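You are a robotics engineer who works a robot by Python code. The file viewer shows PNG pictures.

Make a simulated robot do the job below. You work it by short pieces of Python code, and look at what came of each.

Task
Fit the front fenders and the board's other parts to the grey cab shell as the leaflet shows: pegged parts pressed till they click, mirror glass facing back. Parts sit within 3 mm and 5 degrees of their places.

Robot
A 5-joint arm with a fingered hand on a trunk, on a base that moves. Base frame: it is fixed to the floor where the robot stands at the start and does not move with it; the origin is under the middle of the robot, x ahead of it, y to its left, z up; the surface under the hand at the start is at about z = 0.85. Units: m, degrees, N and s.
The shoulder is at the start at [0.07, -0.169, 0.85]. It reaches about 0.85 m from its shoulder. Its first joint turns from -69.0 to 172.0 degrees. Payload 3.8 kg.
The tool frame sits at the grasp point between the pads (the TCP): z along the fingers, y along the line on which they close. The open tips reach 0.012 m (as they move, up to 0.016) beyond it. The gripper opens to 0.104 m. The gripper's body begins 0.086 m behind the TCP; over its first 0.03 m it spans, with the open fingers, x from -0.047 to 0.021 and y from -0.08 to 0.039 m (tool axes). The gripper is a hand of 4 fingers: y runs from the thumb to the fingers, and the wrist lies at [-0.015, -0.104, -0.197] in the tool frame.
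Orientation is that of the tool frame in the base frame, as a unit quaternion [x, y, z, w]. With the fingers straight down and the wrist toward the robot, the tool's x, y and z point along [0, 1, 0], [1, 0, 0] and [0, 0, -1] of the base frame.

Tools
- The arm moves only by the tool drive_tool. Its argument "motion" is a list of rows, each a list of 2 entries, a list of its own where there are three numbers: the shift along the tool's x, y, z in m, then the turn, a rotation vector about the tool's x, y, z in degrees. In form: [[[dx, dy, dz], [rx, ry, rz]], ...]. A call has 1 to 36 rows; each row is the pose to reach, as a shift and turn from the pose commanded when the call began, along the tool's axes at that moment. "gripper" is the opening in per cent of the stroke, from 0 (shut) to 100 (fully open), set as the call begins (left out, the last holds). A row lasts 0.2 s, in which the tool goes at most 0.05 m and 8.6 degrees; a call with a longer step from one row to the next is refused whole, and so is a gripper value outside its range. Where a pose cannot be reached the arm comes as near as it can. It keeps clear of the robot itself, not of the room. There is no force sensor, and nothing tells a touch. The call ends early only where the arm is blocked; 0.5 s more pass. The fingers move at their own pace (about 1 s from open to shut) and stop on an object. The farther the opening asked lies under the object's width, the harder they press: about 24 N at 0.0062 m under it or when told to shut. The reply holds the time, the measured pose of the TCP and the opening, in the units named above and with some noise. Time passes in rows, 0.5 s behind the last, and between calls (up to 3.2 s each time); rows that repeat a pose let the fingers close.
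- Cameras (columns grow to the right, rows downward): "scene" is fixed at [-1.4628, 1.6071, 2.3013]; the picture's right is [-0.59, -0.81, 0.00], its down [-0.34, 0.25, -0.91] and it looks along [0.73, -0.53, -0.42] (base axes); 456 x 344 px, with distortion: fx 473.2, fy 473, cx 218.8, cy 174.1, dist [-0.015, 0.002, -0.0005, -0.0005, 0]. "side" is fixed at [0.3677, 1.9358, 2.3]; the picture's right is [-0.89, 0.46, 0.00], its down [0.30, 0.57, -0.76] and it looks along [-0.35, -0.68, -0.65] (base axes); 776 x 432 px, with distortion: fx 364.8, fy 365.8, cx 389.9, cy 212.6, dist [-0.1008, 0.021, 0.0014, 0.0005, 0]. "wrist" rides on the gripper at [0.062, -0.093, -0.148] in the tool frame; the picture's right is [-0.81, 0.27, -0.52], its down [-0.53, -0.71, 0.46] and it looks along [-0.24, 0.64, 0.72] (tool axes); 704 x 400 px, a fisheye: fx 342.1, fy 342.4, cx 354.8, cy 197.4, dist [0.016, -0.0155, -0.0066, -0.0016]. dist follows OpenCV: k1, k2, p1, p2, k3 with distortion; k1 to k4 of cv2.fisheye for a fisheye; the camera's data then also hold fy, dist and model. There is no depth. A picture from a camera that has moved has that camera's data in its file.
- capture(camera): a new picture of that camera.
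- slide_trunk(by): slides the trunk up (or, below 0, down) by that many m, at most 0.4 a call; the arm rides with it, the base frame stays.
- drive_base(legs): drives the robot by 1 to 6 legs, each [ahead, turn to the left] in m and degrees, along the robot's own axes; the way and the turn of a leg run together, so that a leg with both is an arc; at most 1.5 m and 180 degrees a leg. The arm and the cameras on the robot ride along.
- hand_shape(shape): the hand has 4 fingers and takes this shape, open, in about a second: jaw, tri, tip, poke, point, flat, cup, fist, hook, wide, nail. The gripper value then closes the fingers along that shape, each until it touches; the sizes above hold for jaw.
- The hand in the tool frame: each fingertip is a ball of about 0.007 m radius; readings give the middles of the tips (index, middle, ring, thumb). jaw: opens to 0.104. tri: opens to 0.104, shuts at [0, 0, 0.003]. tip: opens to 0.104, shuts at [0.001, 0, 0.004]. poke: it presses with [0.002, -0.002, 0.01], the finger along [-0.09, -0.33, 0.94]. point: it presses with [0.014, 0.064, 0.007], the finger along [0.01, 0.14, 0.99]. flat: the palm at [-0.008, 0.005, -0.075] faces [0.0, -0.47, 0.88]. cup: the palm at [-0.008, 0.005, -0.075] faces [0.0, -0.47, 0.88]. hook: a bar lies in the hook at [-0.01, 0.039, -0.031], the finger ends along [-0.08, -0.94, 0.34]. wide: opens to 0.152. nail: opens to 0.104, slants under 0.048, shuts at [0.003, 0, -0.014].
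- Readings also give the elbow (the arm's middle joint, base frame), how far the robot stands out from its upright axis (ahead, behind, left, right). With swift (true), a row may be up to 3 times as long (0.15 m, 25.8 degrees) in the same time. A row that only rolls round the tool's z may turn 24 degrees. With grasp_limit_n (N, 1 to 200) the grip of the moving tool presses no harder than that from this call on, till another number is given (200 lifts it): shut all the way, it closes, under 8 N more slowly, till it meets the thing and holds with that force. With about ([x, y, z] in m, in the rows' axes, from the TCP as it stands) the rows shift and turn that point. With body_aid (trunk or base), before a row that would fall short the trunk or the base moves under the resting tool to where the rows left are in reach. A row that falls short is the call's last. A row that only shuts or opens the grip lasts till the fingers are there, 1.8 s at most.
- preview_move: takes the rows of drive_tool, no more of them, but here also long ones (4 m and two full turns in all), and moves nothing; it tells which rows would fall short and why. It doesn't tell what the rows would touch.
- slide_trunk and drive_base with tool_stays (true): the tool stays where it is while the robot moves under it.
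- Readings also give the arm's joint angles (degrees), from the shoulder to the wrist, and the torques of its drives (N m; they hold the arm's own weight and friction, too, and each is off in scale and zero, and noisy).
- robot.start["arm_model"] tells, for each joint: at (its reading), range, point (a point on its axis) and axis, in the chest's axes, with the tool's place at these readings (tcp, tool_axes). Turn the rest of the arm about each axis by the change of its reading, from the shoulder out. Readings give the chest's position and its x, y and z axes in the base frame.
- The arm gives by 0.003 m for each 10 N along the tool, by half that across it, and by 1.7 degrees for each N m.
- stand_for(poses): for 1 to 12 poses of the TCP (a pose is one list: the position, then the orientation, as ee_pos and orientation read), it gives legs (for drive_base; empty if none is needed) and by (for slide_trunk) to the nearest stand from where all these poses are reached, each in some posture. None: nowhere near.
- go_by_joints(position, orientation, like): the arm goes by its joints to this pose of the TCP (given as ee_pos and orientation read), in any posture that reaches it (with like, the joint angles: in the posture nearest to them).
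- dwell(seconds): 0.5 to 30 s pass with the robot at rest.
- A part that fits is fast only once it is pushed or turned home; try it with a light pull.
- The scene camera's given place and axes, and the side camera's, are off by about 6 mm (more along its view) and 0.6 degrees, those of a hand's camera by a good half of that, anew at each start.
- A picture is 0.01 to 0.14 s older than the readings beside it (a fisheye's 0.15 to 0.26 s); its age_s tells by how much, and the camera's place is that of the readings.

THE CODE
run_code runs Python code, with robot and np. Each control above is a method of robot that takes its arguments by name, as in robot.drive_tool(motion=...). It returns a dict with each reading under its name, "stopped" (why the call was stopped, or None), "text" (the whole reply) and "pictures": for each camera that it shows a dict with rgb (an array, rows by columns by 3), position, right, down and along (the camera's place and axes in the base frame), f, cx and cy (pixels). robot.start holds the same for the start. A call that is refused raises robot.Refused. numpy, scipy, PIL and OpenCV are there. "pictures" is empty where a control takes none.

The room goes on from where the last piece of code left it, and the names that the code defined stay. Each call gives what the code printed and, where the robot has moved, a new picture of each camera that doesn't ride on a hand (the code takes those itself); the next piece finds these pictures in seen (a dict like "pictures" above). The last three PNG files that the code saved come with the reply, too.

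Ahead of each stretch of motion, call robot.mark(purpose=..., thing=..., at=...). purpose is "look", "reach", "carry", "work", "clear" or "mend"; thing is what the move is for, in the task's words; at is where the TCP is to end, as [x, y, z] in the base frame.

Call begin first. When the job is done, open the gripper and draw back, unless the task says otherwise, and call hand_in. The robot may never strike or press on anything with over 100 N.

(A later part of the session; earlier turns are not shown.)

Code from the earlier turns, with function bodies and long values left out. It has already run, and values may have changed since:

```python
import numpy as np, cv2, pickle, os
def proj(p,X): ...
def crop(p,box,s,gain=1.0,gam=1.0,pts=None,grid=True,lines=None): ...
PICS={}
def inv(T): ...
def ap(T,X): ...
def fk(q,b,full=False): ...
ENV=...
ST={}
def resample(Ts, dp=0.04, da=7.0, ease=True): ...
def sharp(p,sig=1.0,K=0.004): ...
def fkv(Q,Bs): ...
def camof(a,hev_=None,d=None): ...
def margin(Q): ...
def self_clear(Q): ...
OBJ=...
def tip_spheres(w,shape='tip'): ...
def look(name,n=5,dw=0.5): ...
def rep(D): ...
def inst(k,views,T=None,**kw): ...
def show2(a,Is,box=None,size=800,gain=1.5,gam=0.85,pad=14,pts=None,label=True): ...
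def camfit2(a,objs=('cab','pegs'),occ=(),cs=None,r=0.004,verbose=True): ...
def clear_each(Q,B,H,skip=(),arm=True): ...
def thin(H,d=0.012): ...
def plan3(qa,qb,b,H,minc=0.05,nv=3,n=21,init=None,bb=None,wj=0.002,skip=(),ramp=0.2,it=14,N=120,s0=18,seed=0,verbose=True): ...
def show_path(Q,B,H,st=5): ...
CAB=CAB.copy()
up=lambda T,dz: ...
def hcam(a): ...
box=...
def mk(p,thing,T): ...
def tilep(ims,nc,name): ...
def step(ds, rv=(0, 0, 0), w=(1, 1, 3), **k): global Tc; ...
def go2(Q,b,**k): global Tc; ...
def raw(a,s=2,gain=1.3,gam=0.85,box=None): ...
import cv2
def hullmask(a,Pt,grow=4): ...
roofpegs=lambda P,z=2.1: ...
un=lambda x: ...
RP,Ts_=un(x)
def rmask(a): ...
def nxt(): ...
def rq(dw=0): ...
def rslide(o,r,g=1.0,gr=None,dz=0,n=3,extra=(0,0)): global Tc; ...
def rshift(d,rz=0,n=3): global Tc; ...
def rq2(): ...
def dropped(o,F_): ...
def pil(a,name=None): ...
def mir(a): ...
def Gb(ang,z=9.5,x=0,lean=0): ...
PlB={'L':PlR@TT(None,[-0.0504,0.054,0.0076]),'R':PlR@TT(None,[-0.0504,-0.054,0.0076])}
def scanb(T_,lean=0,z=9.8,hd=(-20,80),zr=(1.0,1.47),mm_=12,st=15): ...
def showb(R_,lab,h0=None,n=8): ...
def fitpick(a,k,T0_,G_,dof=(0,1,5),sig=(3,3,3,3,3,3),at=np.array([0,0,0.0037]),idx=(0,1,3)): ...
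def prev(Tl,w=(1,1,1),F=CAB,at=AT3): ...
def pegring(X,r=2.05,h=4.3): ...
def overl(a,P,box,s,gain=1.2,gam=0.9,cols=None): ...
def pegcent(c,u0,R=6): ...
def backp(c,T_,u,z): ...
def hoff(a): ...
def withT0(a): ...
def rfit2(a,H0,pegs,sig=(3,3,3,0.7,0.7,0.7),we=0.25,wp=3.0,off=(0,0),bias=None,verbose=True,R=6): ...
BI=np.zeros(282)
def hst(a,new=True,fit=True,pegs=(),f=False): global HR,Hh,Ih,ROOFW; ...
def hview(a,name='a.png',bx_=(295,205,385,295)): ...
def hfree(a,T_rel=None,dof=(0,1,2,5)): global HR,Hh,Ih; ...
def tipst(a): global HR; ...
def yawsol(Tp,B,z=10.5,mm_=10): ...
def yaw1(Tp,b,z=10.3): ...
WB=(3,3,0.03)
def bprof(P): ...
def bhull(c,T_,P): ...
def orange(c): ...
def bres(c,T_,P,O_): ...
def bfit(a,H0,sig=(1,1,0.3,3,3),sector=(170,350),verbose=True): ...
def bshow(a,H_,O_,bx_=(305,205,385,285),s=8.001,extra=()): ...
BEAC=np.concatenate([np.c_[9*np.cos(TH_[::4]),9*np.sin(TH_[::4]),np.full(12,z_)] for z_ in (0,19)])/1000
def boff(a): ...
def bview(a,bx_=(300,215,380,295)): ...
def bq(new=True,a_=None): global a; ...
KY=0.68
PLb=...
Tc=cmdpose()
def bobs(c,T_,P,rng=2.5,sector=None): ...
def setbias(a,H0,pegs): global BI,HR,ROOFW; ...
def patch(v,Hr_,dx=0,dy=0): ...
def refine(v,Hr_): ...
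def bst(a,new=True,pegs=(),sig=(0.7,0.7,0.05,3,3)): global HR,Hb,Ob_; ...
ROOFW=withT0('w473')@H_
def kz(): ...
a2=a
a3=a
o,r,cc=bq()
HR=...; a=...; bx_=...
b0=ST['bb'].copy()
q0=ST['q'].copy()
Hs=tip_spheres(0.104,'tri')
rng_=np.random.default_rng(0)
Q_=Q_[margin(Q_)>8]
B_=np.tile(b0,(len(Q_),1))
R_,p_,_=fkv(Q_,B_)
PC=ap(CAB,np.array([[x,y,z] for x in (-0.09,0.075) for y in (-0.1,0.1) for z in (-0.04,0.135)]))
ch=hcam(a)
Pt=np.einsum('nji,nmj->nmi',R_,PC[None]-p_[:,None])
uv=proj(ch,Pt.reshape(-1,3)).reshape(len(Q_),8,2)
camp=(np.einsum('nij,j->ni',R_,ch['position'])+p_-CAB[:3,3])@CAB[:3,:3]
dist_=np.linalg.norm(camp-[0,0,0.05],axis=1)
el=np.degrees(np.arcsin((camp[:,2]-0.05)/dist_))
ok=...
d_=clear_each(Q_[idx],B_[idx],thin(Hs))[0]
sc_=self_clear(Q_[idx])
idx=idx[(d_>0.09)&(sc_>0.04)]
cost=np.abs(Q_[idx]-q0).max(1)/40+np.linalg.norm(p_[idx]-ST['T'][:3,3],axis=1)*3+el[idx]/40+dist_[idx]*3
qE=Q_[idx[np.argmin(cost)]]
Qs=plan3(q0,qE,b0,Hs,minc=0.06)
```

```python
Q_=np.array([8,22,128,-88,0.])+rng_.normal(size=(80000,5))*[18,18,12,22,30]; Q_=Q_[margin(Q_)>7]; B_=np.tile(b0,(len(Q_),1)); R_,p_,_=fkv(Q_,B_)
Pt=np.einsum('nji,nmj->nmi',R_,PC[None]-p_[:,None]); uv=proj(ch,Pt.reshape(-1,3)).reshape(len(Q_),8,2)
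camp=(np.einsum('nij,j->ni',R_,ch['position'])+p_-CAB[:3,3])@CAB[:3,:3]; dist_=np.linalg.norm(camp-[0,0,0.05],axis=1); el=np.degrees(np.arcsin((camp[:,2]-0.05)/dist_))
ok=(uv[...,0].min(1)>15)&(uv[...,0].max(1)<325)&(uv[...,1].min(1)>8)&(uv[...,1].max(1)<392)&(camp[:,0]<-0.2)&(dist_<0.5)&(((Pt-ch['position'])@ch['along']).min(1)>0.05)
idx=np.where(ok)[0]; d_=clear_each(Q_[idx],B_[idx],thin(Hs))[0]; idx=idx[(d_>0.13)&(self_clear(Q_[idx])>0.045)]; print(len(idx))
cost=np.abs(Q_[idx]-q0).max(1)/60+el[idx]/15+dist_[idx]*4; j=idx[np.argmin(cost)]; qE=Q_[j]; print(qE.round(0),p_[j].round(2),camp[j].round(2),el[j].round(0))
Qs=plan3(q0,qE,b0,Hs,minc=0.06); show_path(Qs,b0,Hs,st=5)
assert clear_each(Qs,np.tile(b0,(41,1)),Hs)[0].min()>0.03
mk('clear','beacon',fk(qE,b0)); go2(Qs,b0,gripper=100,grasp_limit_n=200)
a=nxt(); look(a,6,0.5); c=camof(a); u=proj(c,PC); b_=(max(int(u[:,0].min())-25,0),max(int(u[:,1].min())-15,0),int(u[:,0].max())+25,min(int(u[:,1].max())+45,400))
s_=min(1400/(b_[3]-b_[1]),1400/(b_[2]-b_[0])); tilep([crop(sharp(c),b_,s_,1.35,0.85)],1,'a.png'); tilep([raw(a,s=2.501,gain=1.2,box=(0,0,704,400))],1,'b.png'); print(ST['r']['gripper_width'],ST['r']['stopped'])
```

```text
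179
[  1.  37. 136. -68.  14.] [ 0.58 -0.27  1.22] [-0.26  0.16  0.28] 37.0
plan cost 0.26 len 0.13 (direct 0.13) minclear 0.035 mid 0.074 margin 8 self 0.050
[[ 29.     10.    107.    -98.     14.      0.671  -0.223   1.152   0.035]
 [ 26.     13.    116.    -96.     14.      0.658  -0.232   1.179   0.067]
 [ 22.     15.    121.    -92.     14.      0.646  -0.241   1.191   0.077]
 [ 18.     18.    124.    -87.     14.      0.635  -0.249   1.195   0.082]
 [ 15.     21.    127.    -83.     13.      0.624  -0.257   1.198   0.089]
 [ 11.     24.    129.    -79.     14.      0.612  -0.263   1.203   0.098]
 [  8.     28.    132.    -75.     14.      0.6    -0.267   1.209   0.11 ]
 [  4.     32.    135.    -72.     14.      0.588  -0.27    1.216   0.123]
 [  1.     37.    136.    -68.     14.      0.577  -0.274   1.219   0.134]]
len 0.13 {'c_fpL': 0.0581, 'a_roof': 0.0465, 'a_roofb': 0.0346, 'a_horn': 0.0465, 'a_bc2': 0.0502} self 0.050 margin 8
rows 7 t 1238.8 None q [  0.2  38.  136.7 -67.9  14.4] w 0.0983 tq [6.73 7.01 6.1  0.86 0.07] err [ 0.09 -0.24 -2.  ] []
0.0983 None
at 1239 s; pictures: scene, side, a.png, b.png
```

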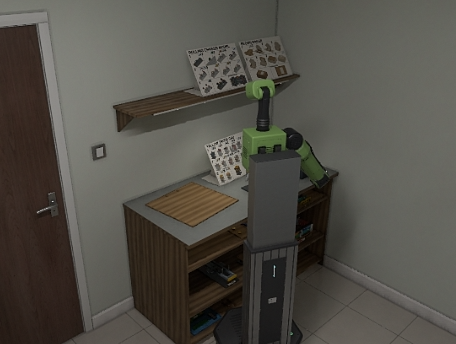

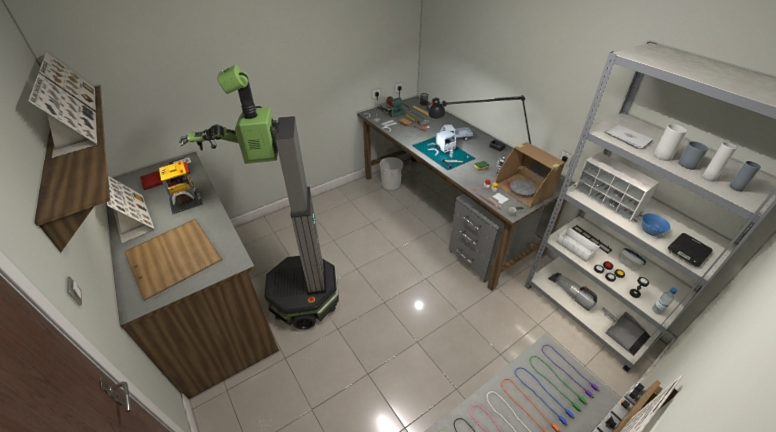

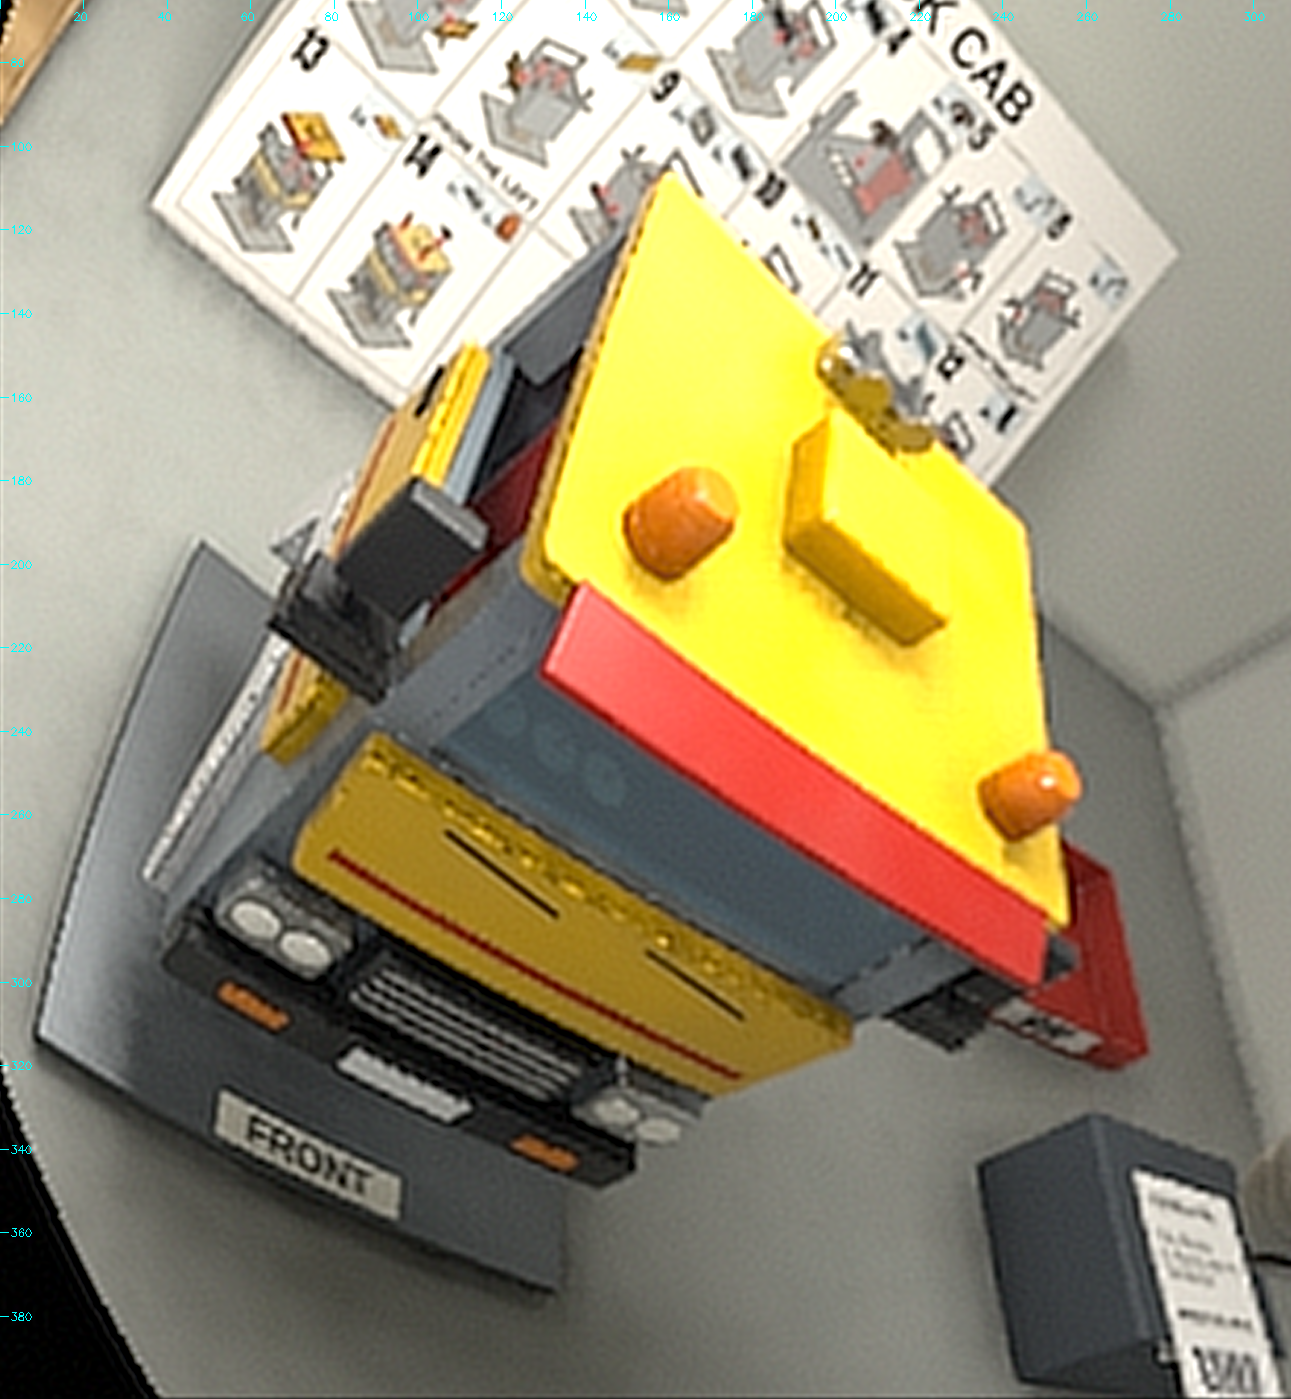

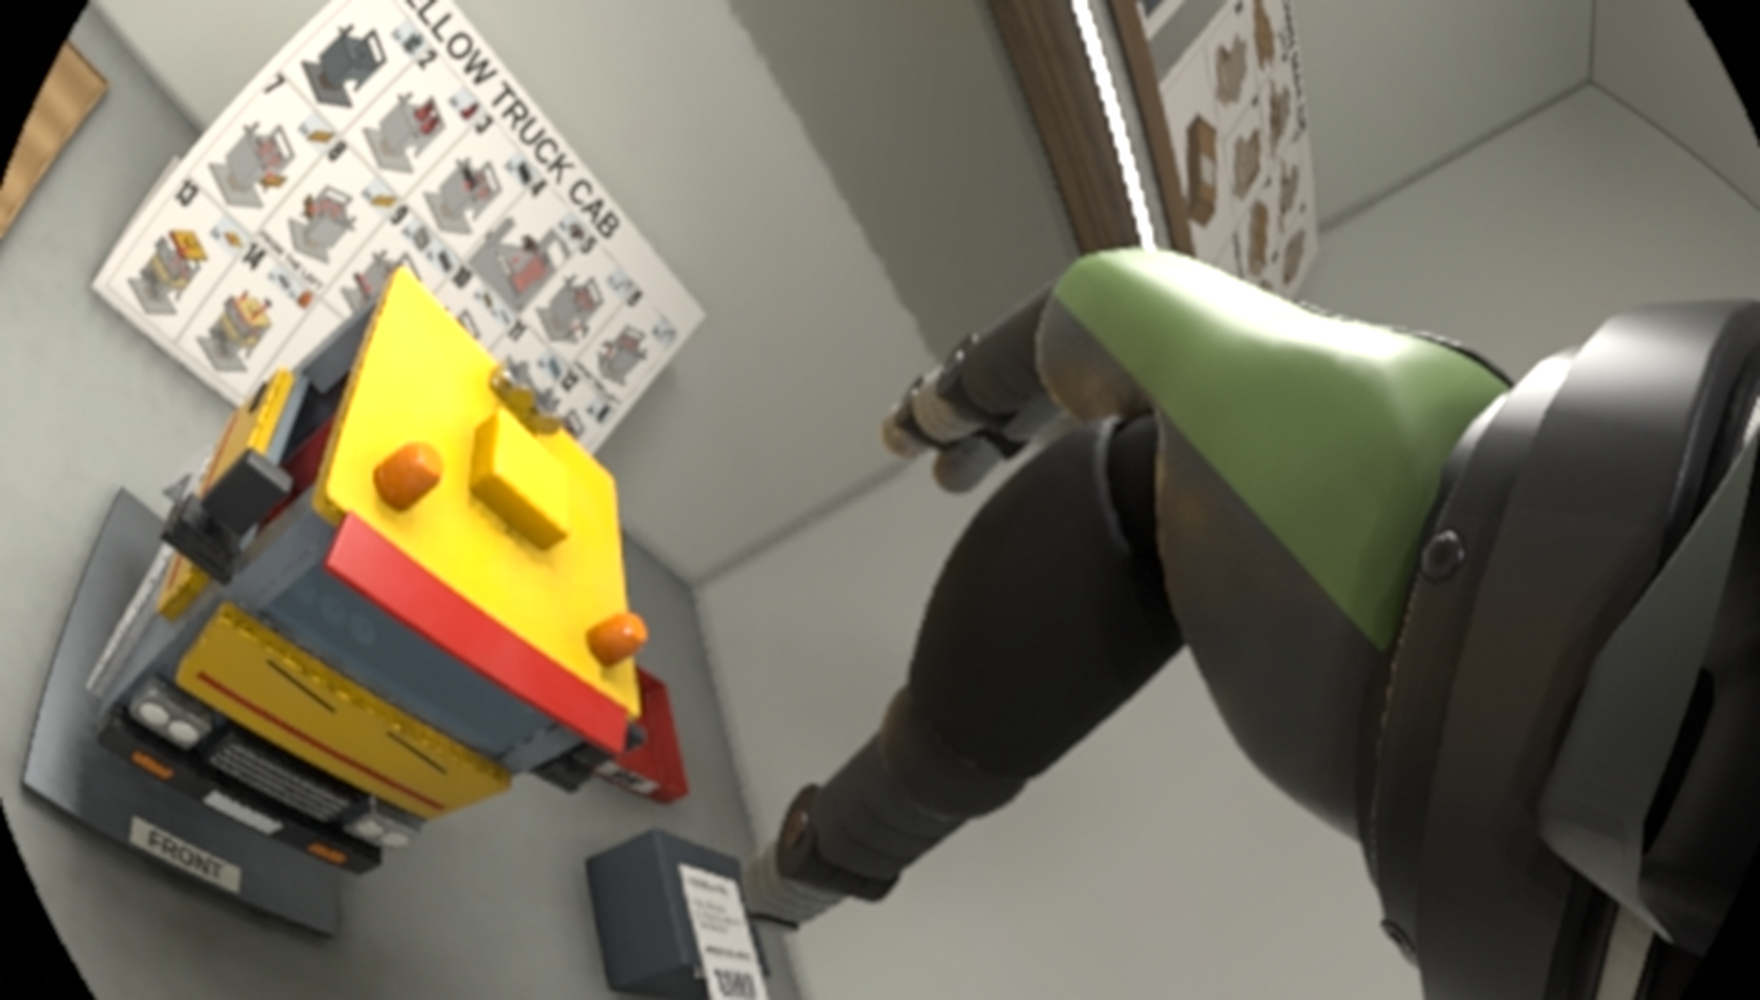

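```python
print({k:(o_['kind'],((inv(CAB)@o_['T'])[:3,3]*1000).round(0).tolist()) for k,o_ in OBJ.items()})
on=[k for k,o_ in OBJ.items() if np.linalg.norm((inv(CAB)@o_['T'])[:3,3])<0.2 and k not in ('pegs',)]
vis=[k for k in on if k not in ('seatA','seatB','dash','wheel')]
camfit2(a,[k for k in ('cab','panel','bumper','grille') if k in OBJ],occ=[k for k in ('cab','panel','roof') if k in OBJ])
oc=[dict(kind=OBJ[j]['kind'],mirror=OBJ[j].get('mirror'),T=OBJ[j]['T']) for j in ('cab','roof','panel') if j in on]
Is=[]
for k in vis:
    if k=='cab': continue
    try:
        I_=inst(k,[a],OBJ[k]['T'],occ=oc,sp=0.0012); Is.append(I_)
    except Exception as e: print(k,e)
im=show2(a,Is,box=(30,95,280,355),size=1400,gain=1.3,label=False); tilep([im],1,'a.png')
sd=seen['side']['rgb']; sc=seen['scene']['rgb']
from PIL import Image
Image.fromarray(np.hstack([cv2.resize(sd[140:310,100:250],(900,1020),interpolation=cv2.INTER_CUBIC),cv2.resize(sc[140:270,135:250],(902,1020),interpolation=cv2.INTER_CUBIC)])).save('b.png')
```

```text
{'cab': ('cab', [0.0, 0.0, 0.0]), 'roof': ('roof', [0.0, 0.0, 112.0]), 'panel': ('panel', [-70.0, -0.0, 30.0]), 'doorR': ('door', [-2.0, -75.0, 32.0]), 'doorL': ('door', [-2.0, 75.0, 32.0]), 'grille': ('grille', [-70.0, -0.0, -18.0]), 'bumper': ('bumper', [-70.0, -0.0, -52.0]), 'hl1': ('hl', [-70.0, 56.0, -17.0]), 'hl2': ('hl', [-70.0, -56.0, -17.0]), 'dash': ('dash', [-45.0, -0.0, 0.0]), 'seatB': ('seat', [32.0, 32.0, 0.0]), 'seatA': ('seat', [32.0, -32.0, 0.0]), 'pegs': ('pegs', [0.0, 0.0, 0.0]), 'wheel': ('wheel', [-21.0, 32.0, 46.0]), 'F2': ('fender', [6.0, 75.0, -4.0]), 'F1': ('fender', [6.0, -75.0, -5.0]), 'm1': ('mirror', [-63.0, -91.0, 64.0]), 'm2': ('mirror', [-63.0, 91.0, 64.0]), 'bc1': ('beacon', [-50.0, -54.0, 120.0]), 'bc2': ('beacon', [-50.0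, 54.0, 120.0]), 'ws': ('wind', [-65.0, -0.0, 56.0]), 'horn': ('horn', [53.0, 0.0, 120.0])}
cam w483 coarse 0.75 [-0.1  2.2  0.5  2.6 -0.   3.3] [425, 356, 110, 35]
at 1239 s; pictures: a.png, b.png
```

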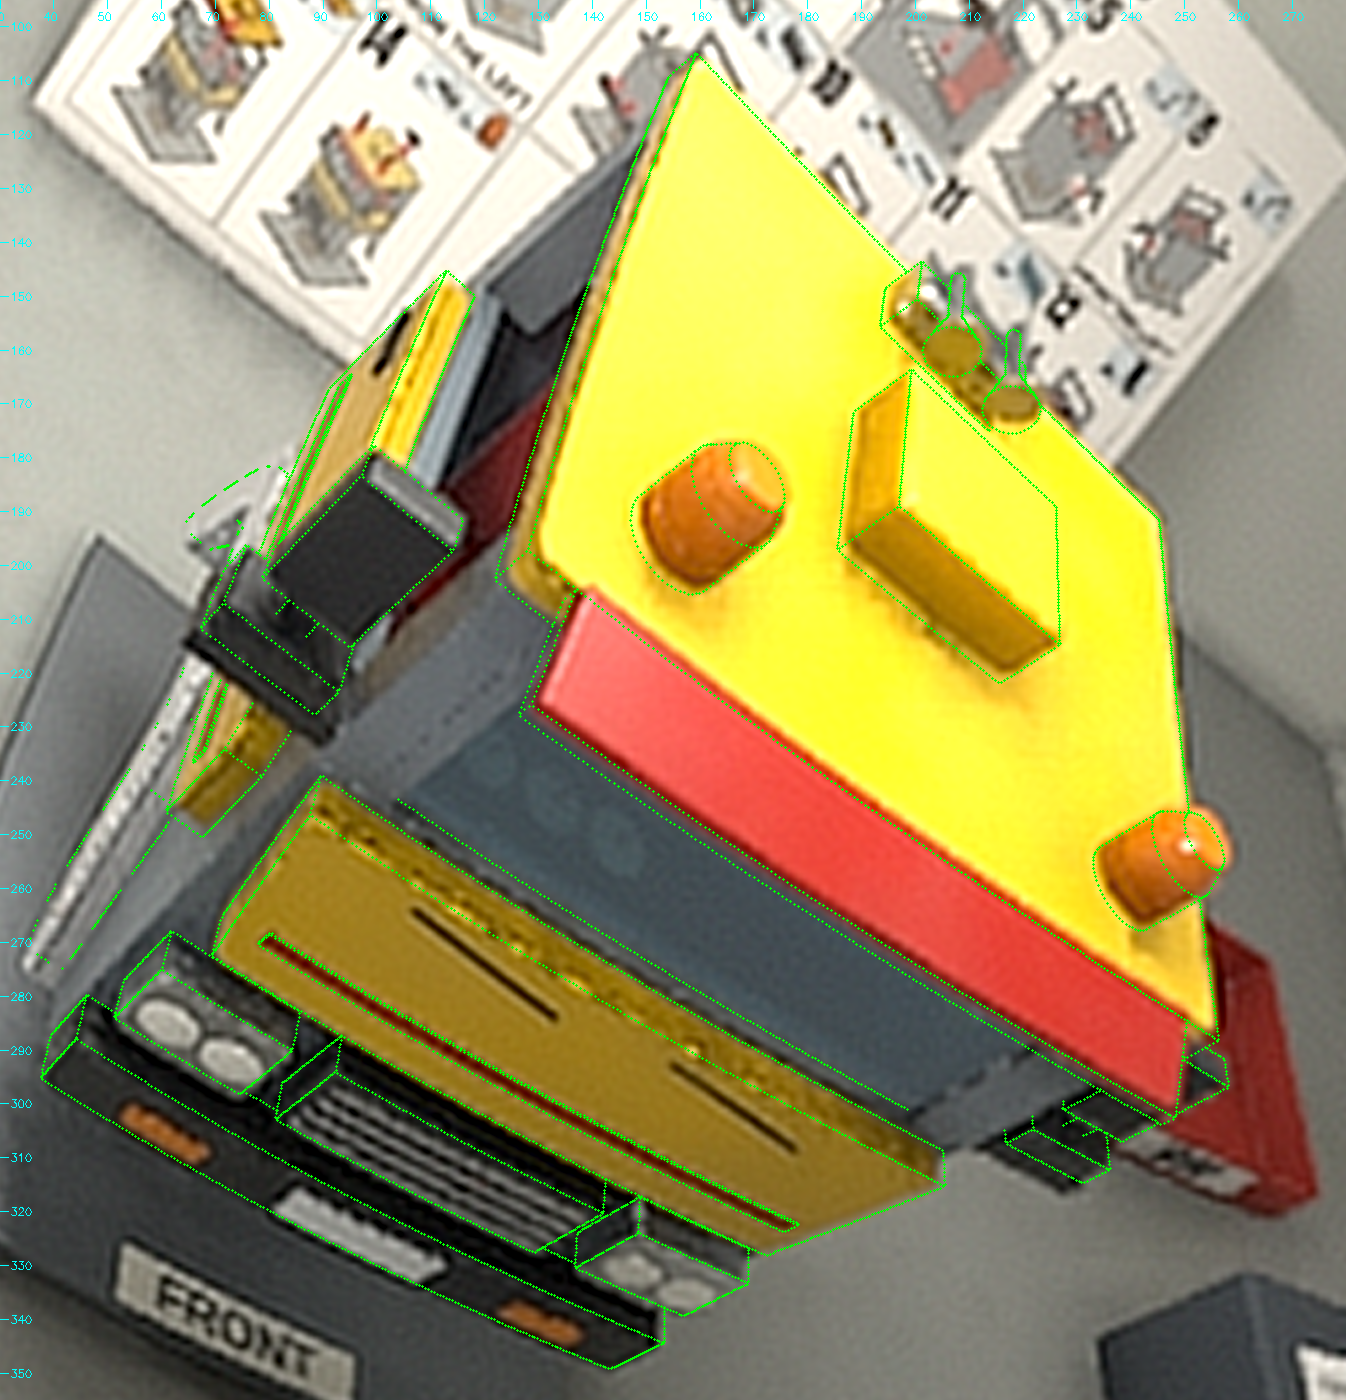

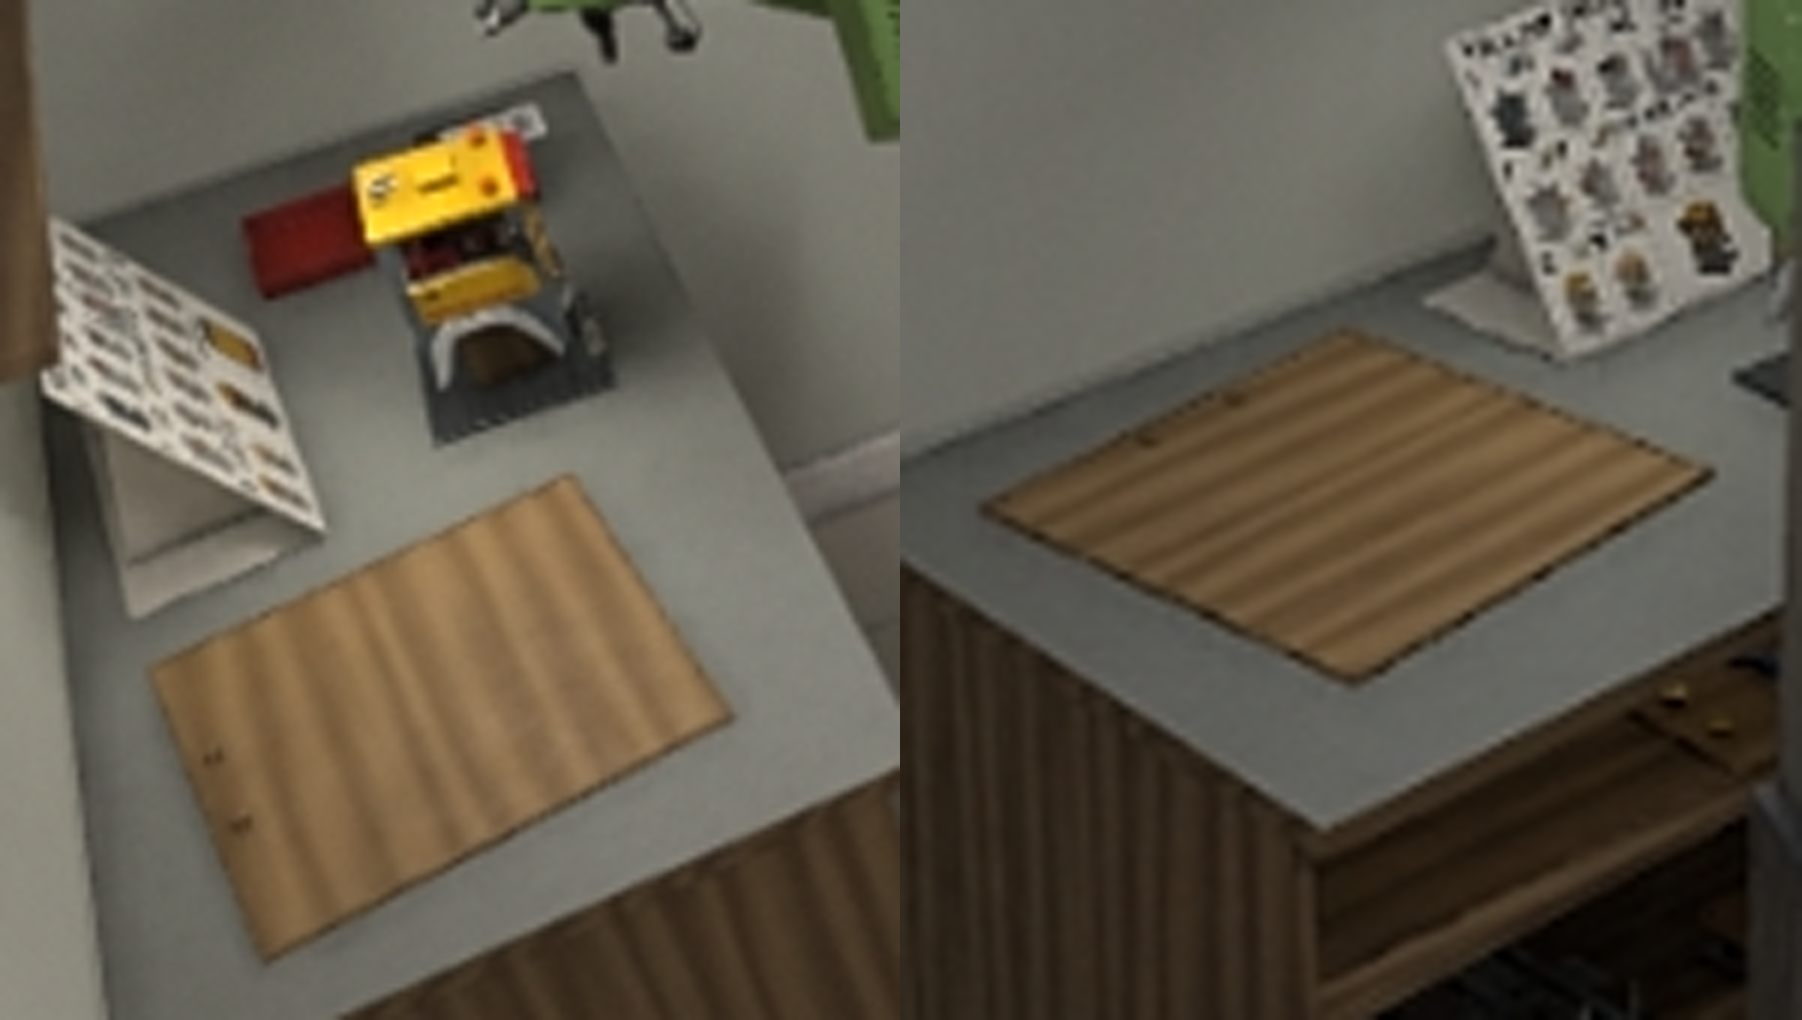

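Request:
hand_in()

```text
Handed in.
```

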